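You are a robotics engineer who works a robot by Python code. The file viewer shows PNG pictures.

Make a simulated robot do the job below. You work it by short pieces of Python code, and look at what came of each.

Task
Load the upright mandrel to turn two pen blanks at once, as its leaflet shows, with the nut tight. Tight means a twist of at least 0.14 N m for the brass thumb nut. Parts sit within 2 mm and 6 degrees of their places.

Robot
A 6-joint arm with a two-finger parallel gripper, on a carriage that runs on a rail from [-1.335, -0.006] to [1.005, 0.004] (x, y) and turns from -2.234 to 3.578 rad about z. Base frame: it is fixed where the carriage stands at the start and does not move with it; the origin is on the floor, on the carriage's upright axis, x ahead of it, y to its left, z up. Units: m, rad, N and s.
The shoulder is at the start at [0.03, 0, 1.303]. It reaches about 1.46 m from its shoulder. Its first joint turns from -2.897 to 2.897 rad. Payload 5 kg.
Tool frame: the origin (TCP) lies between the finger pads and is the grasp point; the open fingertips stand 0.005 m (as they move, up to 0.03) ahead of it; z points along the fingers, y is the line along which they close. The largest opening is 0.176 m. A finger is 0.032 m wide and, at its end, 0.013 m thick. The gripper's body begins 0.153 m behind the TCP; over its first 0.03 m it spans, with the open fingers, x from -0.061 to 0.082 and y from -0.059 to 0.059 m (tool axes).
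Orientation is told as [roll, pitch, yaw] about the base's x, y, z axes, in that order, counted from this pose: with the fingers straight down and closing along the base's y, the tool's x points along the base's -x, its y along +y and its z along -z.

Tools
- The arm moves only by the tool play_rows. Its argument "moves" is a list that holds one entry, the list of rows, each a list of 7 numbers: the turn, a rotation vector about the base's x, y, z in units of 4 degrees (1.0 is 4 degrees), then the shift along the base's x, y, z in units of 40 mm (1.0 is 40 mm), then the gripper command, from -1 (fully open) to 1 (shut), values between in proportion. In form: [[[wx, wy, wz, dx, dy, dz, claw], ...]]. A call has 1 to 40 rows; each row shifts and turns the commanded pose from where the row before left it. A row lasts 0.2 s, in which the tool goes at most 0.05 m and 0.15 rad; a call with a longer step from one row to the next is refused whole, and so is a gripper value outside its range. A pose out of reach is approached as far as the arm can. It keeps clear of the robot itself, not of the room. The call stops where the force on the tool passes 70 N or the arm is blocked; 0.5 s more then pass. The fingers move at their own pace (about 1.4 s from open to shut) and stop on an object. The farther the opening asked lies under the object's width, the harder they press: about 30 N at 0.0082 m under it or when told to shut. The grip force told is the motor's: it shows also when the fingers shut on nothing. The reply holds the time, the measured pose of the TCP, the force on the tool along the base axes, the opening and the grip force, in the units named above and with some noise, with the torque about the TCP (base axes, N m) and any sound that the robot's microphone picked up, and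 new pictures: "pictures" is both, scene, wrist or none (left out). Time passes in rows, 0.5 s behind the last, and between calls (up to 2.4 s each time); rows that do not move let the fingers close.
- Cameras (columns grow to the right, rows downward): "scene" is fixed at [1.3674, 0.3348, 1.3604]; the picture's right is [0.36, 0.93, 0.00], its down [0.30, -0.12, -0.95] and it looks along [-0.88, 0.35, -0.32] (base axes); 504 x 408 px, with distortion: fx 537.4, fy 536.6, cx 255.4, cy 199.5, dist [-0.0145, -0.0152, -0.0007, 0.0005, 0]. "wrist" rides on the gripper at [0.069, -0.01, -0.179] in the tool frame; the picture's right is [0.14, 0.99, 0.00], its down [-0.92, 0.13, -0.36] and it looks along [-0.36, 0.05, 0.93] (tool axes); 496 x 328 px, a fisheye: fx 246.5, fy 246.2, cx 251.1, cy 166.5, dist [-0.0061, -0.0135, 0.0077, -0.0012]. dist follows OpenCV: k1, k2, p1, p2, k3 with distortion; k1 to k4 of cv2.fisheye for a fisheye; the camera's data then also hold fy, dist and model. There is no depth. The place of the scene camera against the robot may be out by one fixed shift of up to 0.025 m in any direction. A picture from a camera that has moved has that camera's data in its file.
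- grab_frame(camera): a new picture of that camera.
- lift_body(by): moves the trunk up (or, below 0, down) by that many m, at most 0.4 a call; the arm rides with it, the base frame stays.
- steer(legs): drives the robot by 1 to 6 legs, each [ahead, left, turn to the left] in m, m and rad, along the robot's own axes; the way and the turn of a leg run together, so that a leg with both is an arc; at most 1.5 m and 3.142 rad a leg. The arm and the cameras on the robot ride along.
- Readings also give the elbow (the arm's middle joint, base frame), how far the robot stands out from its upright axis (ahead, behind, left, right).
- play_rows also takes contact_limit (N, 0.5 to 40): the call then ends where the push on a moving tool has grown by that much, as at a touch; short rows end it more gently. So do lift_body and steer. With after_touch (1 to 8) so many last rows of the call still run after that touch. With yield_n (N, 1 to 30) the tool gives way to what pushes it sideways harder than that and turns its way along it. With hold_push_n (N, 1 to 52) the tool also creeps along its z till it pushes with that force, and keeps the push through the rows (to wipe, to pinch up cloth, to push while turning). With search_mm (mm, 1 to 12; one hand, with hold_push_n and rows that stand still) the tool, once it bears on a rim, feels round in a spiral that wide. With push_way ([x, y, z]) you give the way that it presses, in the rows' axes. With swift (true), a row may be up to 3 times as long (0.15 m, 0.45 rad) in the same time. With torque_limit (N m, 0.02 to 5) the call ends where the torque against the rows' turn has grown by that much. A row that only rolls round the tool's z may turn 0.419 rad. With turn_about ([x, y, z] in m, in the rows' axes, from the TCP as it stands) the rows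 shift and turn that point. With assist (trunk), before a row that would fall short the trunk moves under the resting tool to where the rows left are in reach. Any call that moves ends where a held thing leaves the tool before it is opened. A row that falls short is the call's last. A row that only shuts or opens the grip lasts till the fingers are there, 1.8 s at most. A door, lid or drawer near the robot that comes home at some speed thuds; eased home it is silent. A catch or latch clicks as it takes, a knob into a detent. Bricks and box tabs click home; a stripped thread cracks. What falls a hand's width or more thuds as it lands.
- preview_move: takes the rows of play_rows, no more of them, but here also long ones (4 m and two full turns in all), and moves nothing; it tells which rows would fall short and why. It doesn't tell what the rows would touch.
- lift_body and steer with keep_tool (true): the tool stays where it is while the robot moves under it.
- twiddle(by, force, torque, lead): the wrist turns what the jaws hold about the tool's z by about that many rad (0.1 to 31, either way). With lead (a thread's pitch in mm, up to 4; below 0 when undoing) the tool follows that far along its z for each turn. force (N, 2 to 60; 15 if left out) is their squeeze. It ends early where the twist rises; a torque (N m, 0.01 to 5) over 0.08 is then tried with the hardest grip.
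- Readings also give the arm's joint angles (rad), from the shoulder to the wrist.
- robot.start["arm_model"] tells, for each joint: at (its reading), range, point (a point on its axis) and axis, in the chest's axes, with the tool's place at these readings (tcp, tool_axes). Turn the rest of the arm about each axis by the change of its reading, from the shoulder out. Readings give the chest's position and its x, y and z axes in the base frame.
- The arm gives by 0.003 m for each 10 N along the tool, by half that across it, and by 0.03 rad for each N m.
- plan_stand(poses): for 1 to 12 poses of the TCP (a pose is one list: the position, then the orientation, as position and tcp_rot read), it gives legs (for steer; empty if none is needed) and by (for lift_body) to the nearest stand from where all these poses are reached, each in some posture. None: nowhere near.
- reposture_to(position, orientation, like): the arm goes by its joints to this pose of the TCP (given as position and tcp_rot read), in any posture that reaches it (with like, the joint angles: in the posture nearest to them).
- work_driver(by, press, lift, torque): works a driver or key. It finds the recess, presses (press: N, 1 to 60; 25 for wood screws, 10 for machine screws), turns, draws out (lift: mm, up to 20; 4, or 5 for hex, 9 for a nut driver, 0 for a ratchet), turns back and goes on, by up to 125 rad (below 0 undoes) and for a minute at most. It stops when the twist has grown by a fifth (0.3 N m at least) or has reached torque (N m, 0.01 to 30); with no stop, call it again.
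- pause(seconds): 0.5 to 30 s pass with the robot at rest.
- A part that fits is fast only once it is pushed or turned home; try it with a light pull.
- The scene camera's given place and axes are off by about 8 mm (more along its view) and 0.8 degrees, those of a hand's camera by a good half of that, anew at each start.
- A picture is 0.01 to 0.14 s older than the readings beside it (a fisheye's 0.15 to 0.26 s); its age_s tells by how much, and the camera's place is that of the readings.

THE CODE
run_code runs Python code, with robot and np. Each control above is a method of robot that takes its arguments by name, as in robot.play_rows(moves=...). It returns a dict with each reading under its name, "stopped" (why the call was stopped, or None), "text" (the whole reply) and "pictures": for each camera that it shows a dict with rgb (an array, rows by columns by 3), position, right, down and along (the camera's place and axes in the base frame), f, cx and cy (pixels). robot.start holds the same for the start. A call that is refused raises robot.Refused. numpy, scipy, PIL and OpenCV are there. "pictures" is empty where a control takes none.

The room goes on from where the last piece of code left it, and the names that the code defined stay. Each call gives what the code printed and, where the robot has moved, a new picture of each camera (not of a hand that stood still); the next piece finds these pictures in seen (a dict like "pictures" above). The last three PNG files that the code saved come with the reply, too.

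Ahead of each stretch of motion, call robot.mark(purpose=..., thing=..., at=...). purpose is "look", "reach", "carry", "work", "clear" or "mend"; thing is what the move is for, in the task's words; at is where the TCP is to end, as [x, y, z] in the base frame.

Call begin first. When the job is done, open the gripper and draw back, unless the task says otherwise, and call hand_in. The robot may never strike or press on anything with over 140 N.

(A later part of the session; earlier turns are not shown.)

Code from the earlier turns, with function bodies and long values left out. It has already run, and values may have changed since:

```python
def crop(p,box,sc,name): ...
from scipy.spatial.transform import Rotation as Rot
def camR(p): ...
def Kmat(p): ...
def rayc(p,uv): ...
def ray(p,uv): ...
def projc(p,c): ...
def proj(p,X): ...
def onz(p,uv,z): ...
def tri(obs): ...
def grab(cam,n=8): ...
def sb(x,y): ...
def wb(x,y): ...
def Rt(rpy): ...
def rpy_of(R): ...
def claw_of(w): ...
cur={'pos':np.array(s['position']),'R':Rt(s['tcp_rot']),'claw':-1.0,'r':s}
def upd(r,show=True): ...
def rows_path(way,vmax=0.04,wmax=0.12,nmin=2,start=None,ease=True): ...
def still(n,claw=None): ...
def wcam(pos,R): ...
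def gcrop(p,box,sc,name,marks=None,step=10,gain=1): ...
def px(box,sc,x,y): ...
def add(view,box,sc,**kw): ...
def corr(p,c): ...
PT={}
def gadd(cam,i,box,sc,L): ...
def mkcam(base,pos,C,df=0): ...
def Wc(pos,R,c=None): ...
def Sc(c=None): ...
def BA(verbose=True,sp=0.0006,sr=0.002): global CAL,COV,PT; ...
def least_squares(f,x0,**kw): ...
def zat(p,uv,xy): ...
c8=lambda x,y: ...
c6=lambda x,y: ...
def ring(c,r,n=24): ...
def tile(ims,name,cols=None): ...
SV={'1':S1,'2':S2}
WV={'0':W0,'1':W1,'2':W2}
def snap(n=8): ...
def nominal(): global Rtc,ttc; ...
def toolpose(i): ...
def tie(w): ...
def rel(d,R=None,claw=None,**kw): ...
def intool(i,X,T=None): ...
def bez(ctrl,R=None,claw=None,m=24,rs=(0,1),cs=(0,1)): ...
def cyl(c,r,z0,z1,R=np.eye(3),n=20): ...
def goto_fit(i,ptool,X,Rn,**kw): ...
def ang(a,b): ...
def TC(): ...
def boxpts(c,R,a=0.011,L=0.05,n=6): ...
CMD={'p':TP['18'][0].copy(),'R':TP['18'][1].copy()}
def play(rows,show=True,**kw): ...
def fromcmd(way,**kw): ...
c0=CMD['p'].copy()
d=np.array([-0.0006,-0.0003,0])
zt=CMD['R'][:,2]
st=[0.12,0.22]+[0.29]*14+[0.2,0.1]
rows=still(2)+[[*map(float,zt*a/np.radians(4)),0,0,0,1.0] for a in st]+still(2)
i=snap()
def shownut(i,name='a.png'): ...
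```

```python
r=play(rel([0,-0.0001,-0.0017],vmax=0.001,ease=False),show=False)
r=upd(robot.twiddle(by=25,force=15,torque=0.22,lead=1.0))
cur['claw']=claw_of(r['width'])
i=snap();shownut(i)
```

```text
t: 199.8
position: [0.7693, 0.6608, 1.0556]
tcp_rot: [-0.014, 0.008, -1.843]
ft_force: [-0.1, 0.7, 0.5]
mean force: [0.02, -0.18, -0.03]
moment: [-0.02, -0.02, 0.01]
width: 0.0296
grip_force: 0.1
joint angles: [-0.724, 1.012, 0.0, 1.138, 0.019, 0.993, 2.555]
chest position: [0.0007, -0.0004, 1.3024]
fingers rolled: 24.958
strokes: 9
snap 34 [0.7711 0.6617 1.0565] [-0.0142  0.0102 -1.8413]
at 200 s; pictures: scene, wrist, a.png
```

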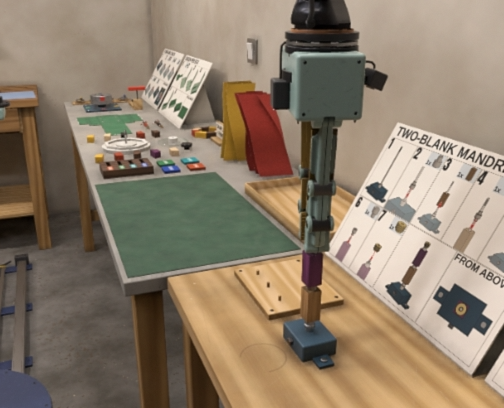

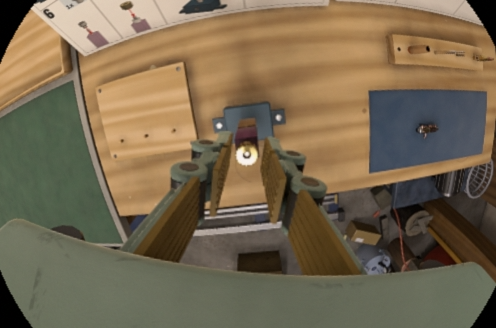

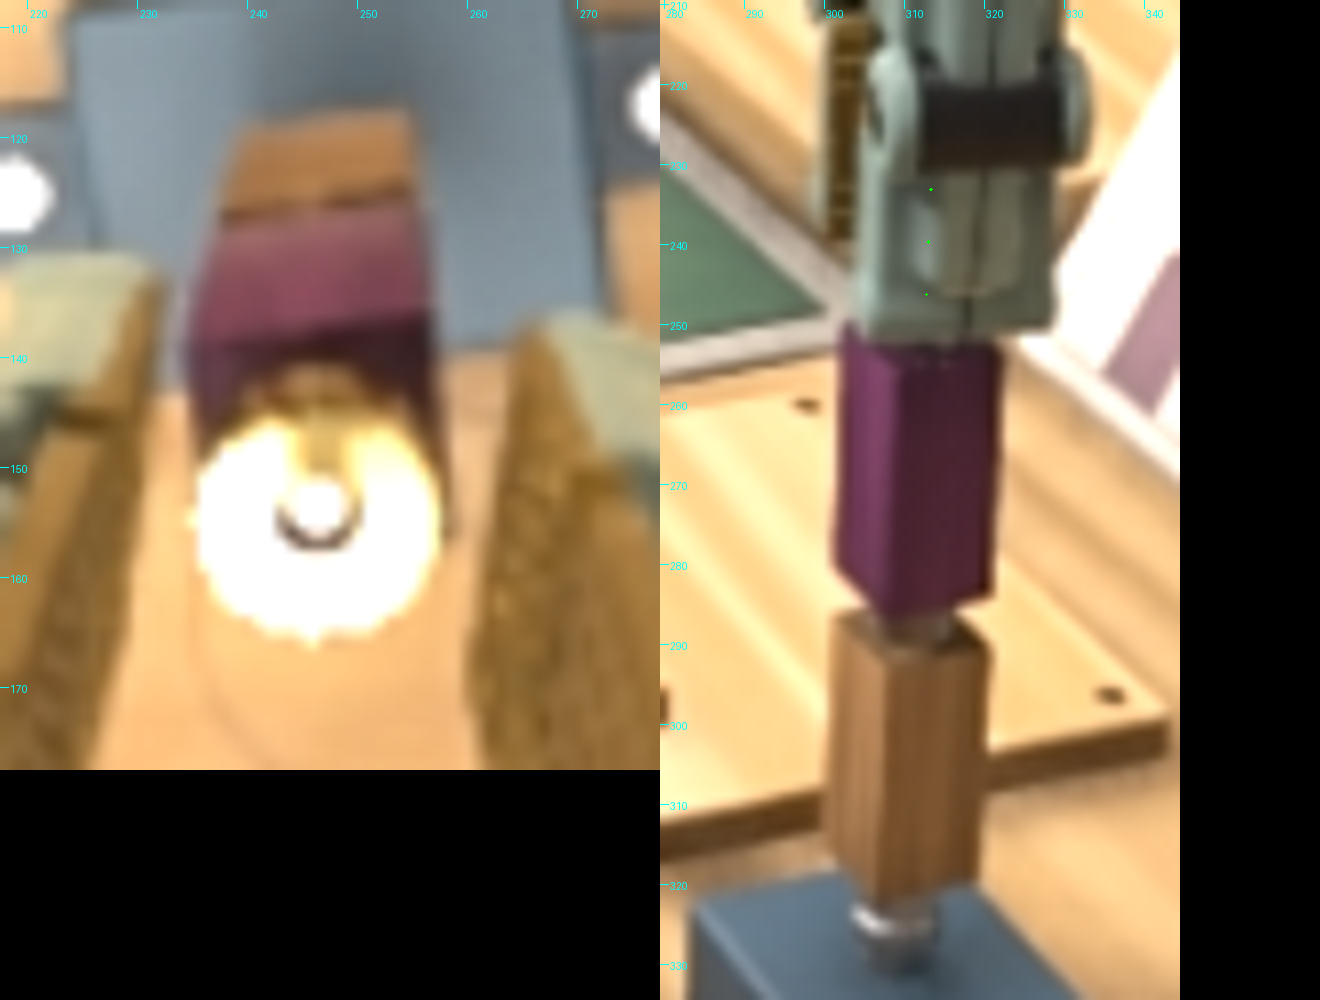

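```python
Rn=Rt([0,0,-1.842]);pe=np.array([0.7701,0.6612,1.056])
r=play(rows_path([(np.r_[0.7701,0.6609,1.0575],Rn,None)],start=(pe,cur['R'],cur['claw']),vmax=0.002,ease=False))
r=upd(robot.twiddle(by=25,force=15,torque=0.22,lead=1.0))
cur['claw']=claw_of(r['width'])
i=snap();shownut(i)
```

```text
t: 200.6
position: [0.7692, 0.662, 1.0573]
tcp_rot: [-0.003, -0.004, -1.842]
ft_force: [-0.3, -0.4, 1.5]
moment: [-0.04, -0.03, -0.01]
width: 0.0296
grip_force: 0.1
joint angles: [-0.731, 1.012, 0.0, 1.133, -0.002, 1.002, 2.573]
joints allow a turn about the tool's z of: [0.349, -5.585]
chest position: [0.0007, -0.0003, 1.3024]
cmd [0.7691 0.6603 1.0649] [ 0.0158 -0.0075 -2.0208]
t: 220.8
position: [0.771, 0.6605, 1.0583]
tcp_rot: [0.001, -0.001, 1.179]
ft_force: [-0.9, 0.5, -0.4]
mean force: [0.22, 0.24, -0.02]
moment: [0.02, -0.01, -0.02]
width: 0.0296
grip_force: 0.0
joint angles: [-0.73, 1.011, 0.0, 1.14, 0.0, 0.991, -0.447]
chest position: [0.0007, -0.0004, 1.3024]
fingers rolled: 2.059
strokes: 4
stopped: the twist at the wrist rose to the torque asked for
snap 35 [0.7699 0.6601 1.0577] [-0.0006  0.001   1.1774]
at 221 s; pictures: scene, wrist, a.png
```

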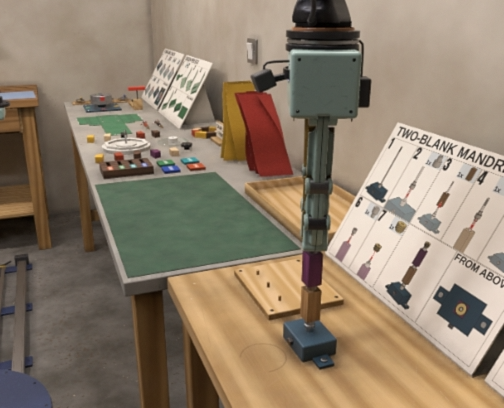

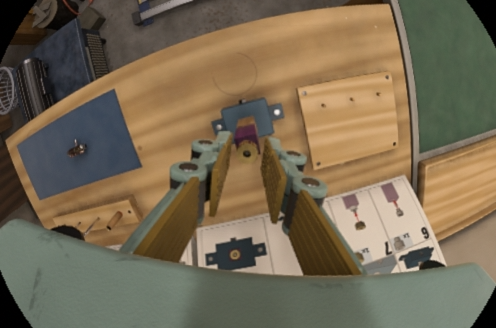

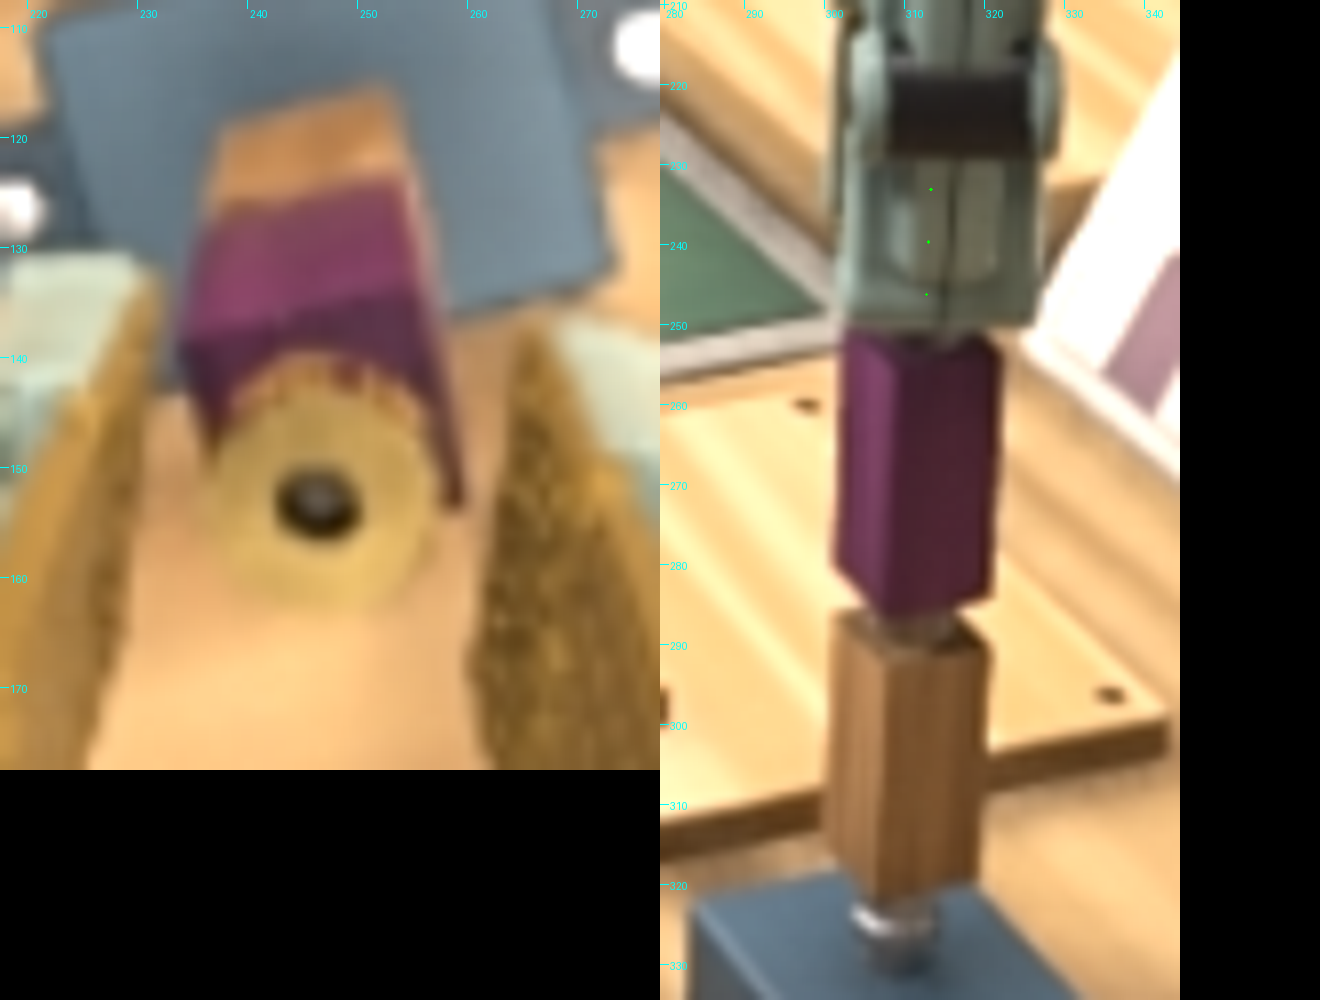

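```python
p0=cur['pos'].copy();e=p0+[-0.03,-0.05,0.13]
robot.mark(purpose="clear",thing="brass thumb nut",at=e.tolist())
r=play(rows_path(bez([p0+[0,0,0.05],p0+[0,0,0.10],e],claw=claw_of(0.07),cs=(0,0.7)),vmax=0.025))
i=snap(12)
ax=PT['tip'][:2];Rz=Rot.from_euler('z',0.012).as_matrix()
M=np.r_[boxpts(np.r_[ax,0.9325],Rz),boxpts(np.r_[ax,0.9905],Rz),ring(np.r_[ax,1.0238],0.007,12),ring(np.r_[ax,1.0378],0.0098)]
tile([gcrop(SV[i],(290,225,335,340),10,None,gain=1.2),gcrop(SV[i],(290,225,335,340),10,None,gain=1.2,marks=proj(Sc(),M)),gcrop(SV[i],(300,228,326,262),18,None,gain=1.3)],'a.png')
u,v=proj(Wc(*toolpose(i)),np.r_[ax,0.97])[0].round().astype(int)
gcrop(WV[i],(u-45,v-45,u+45,v+45),10,'b.png',gain=1.2)
```

```text
t: 223.0
position: [0.7401, 0.6107, 1.187]
tcp_rot: [-0.002, -0.006, 1.178]
ft_force: [-0.8, -0.5, 0.7]
moment: [0.01, -0.02, 0.02]
width: 0.0705
grip_force: 0.1
joint angles: [-0.71, 0.817, 0.0, 1.276, 0.002, 1.044, -0.468]
joints allow a turn about the tool's z of: [3.491, -2.443]
chest position: [0.0007, -0.0003, 1.3023]
cmd [0.7391 0.6103 1.1949] [ 0.0158 -0.0075 -2.0208]
snap 36 [0.7409 0.6104 1.1867] [-0.0017 -0.0066  1.1775]
at 223 s; pictures: scene, wrist, a.png, b.png
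```

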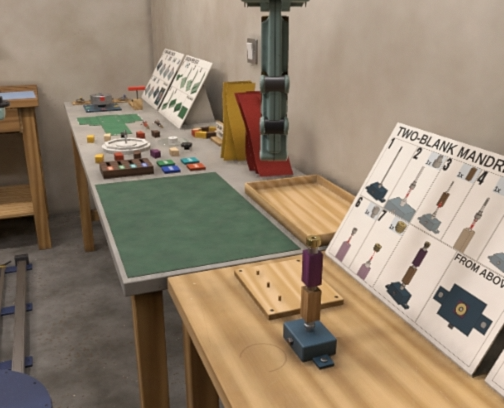

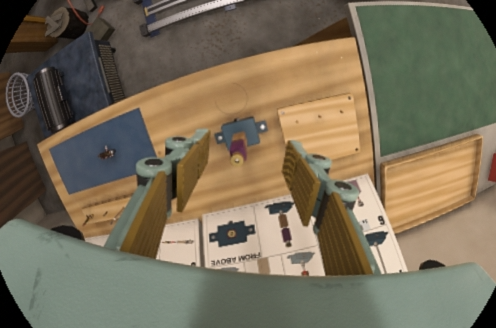

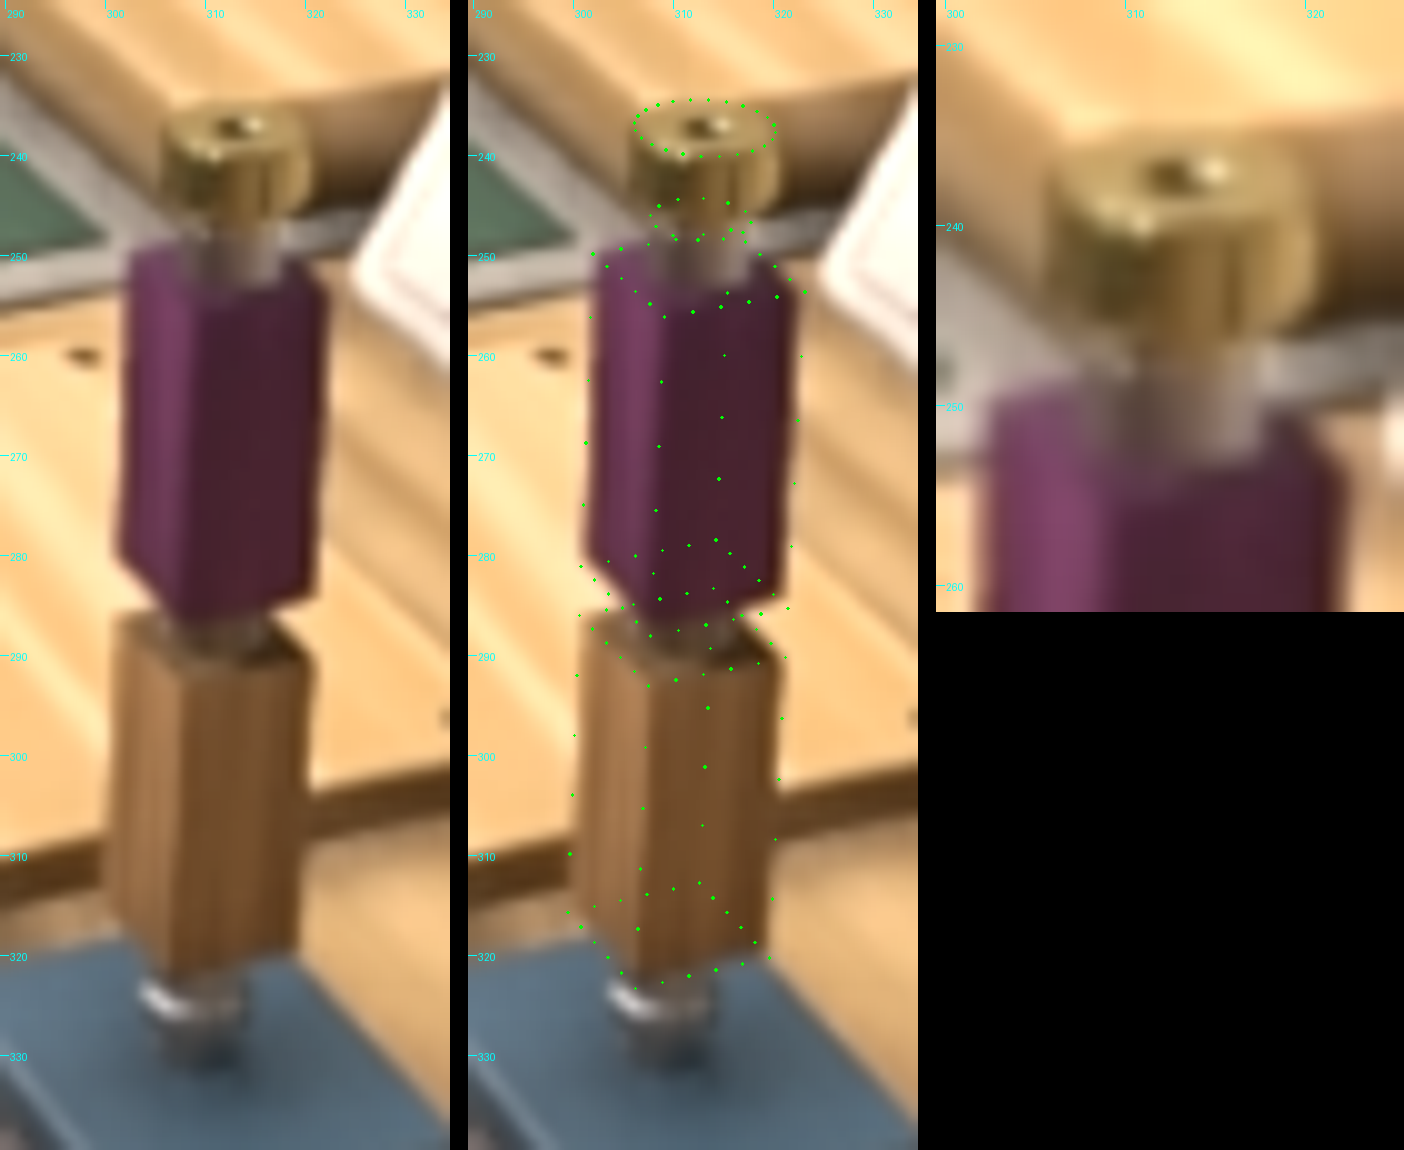

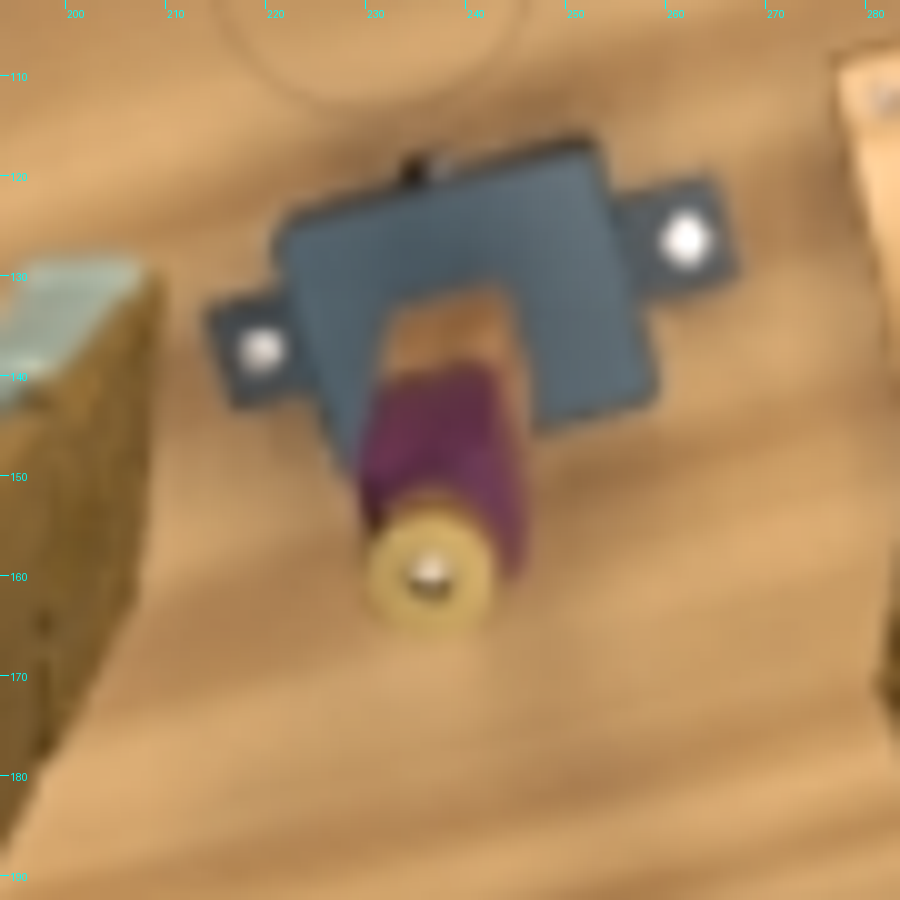

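Request:
hand_in()

```text
Handed in.
```

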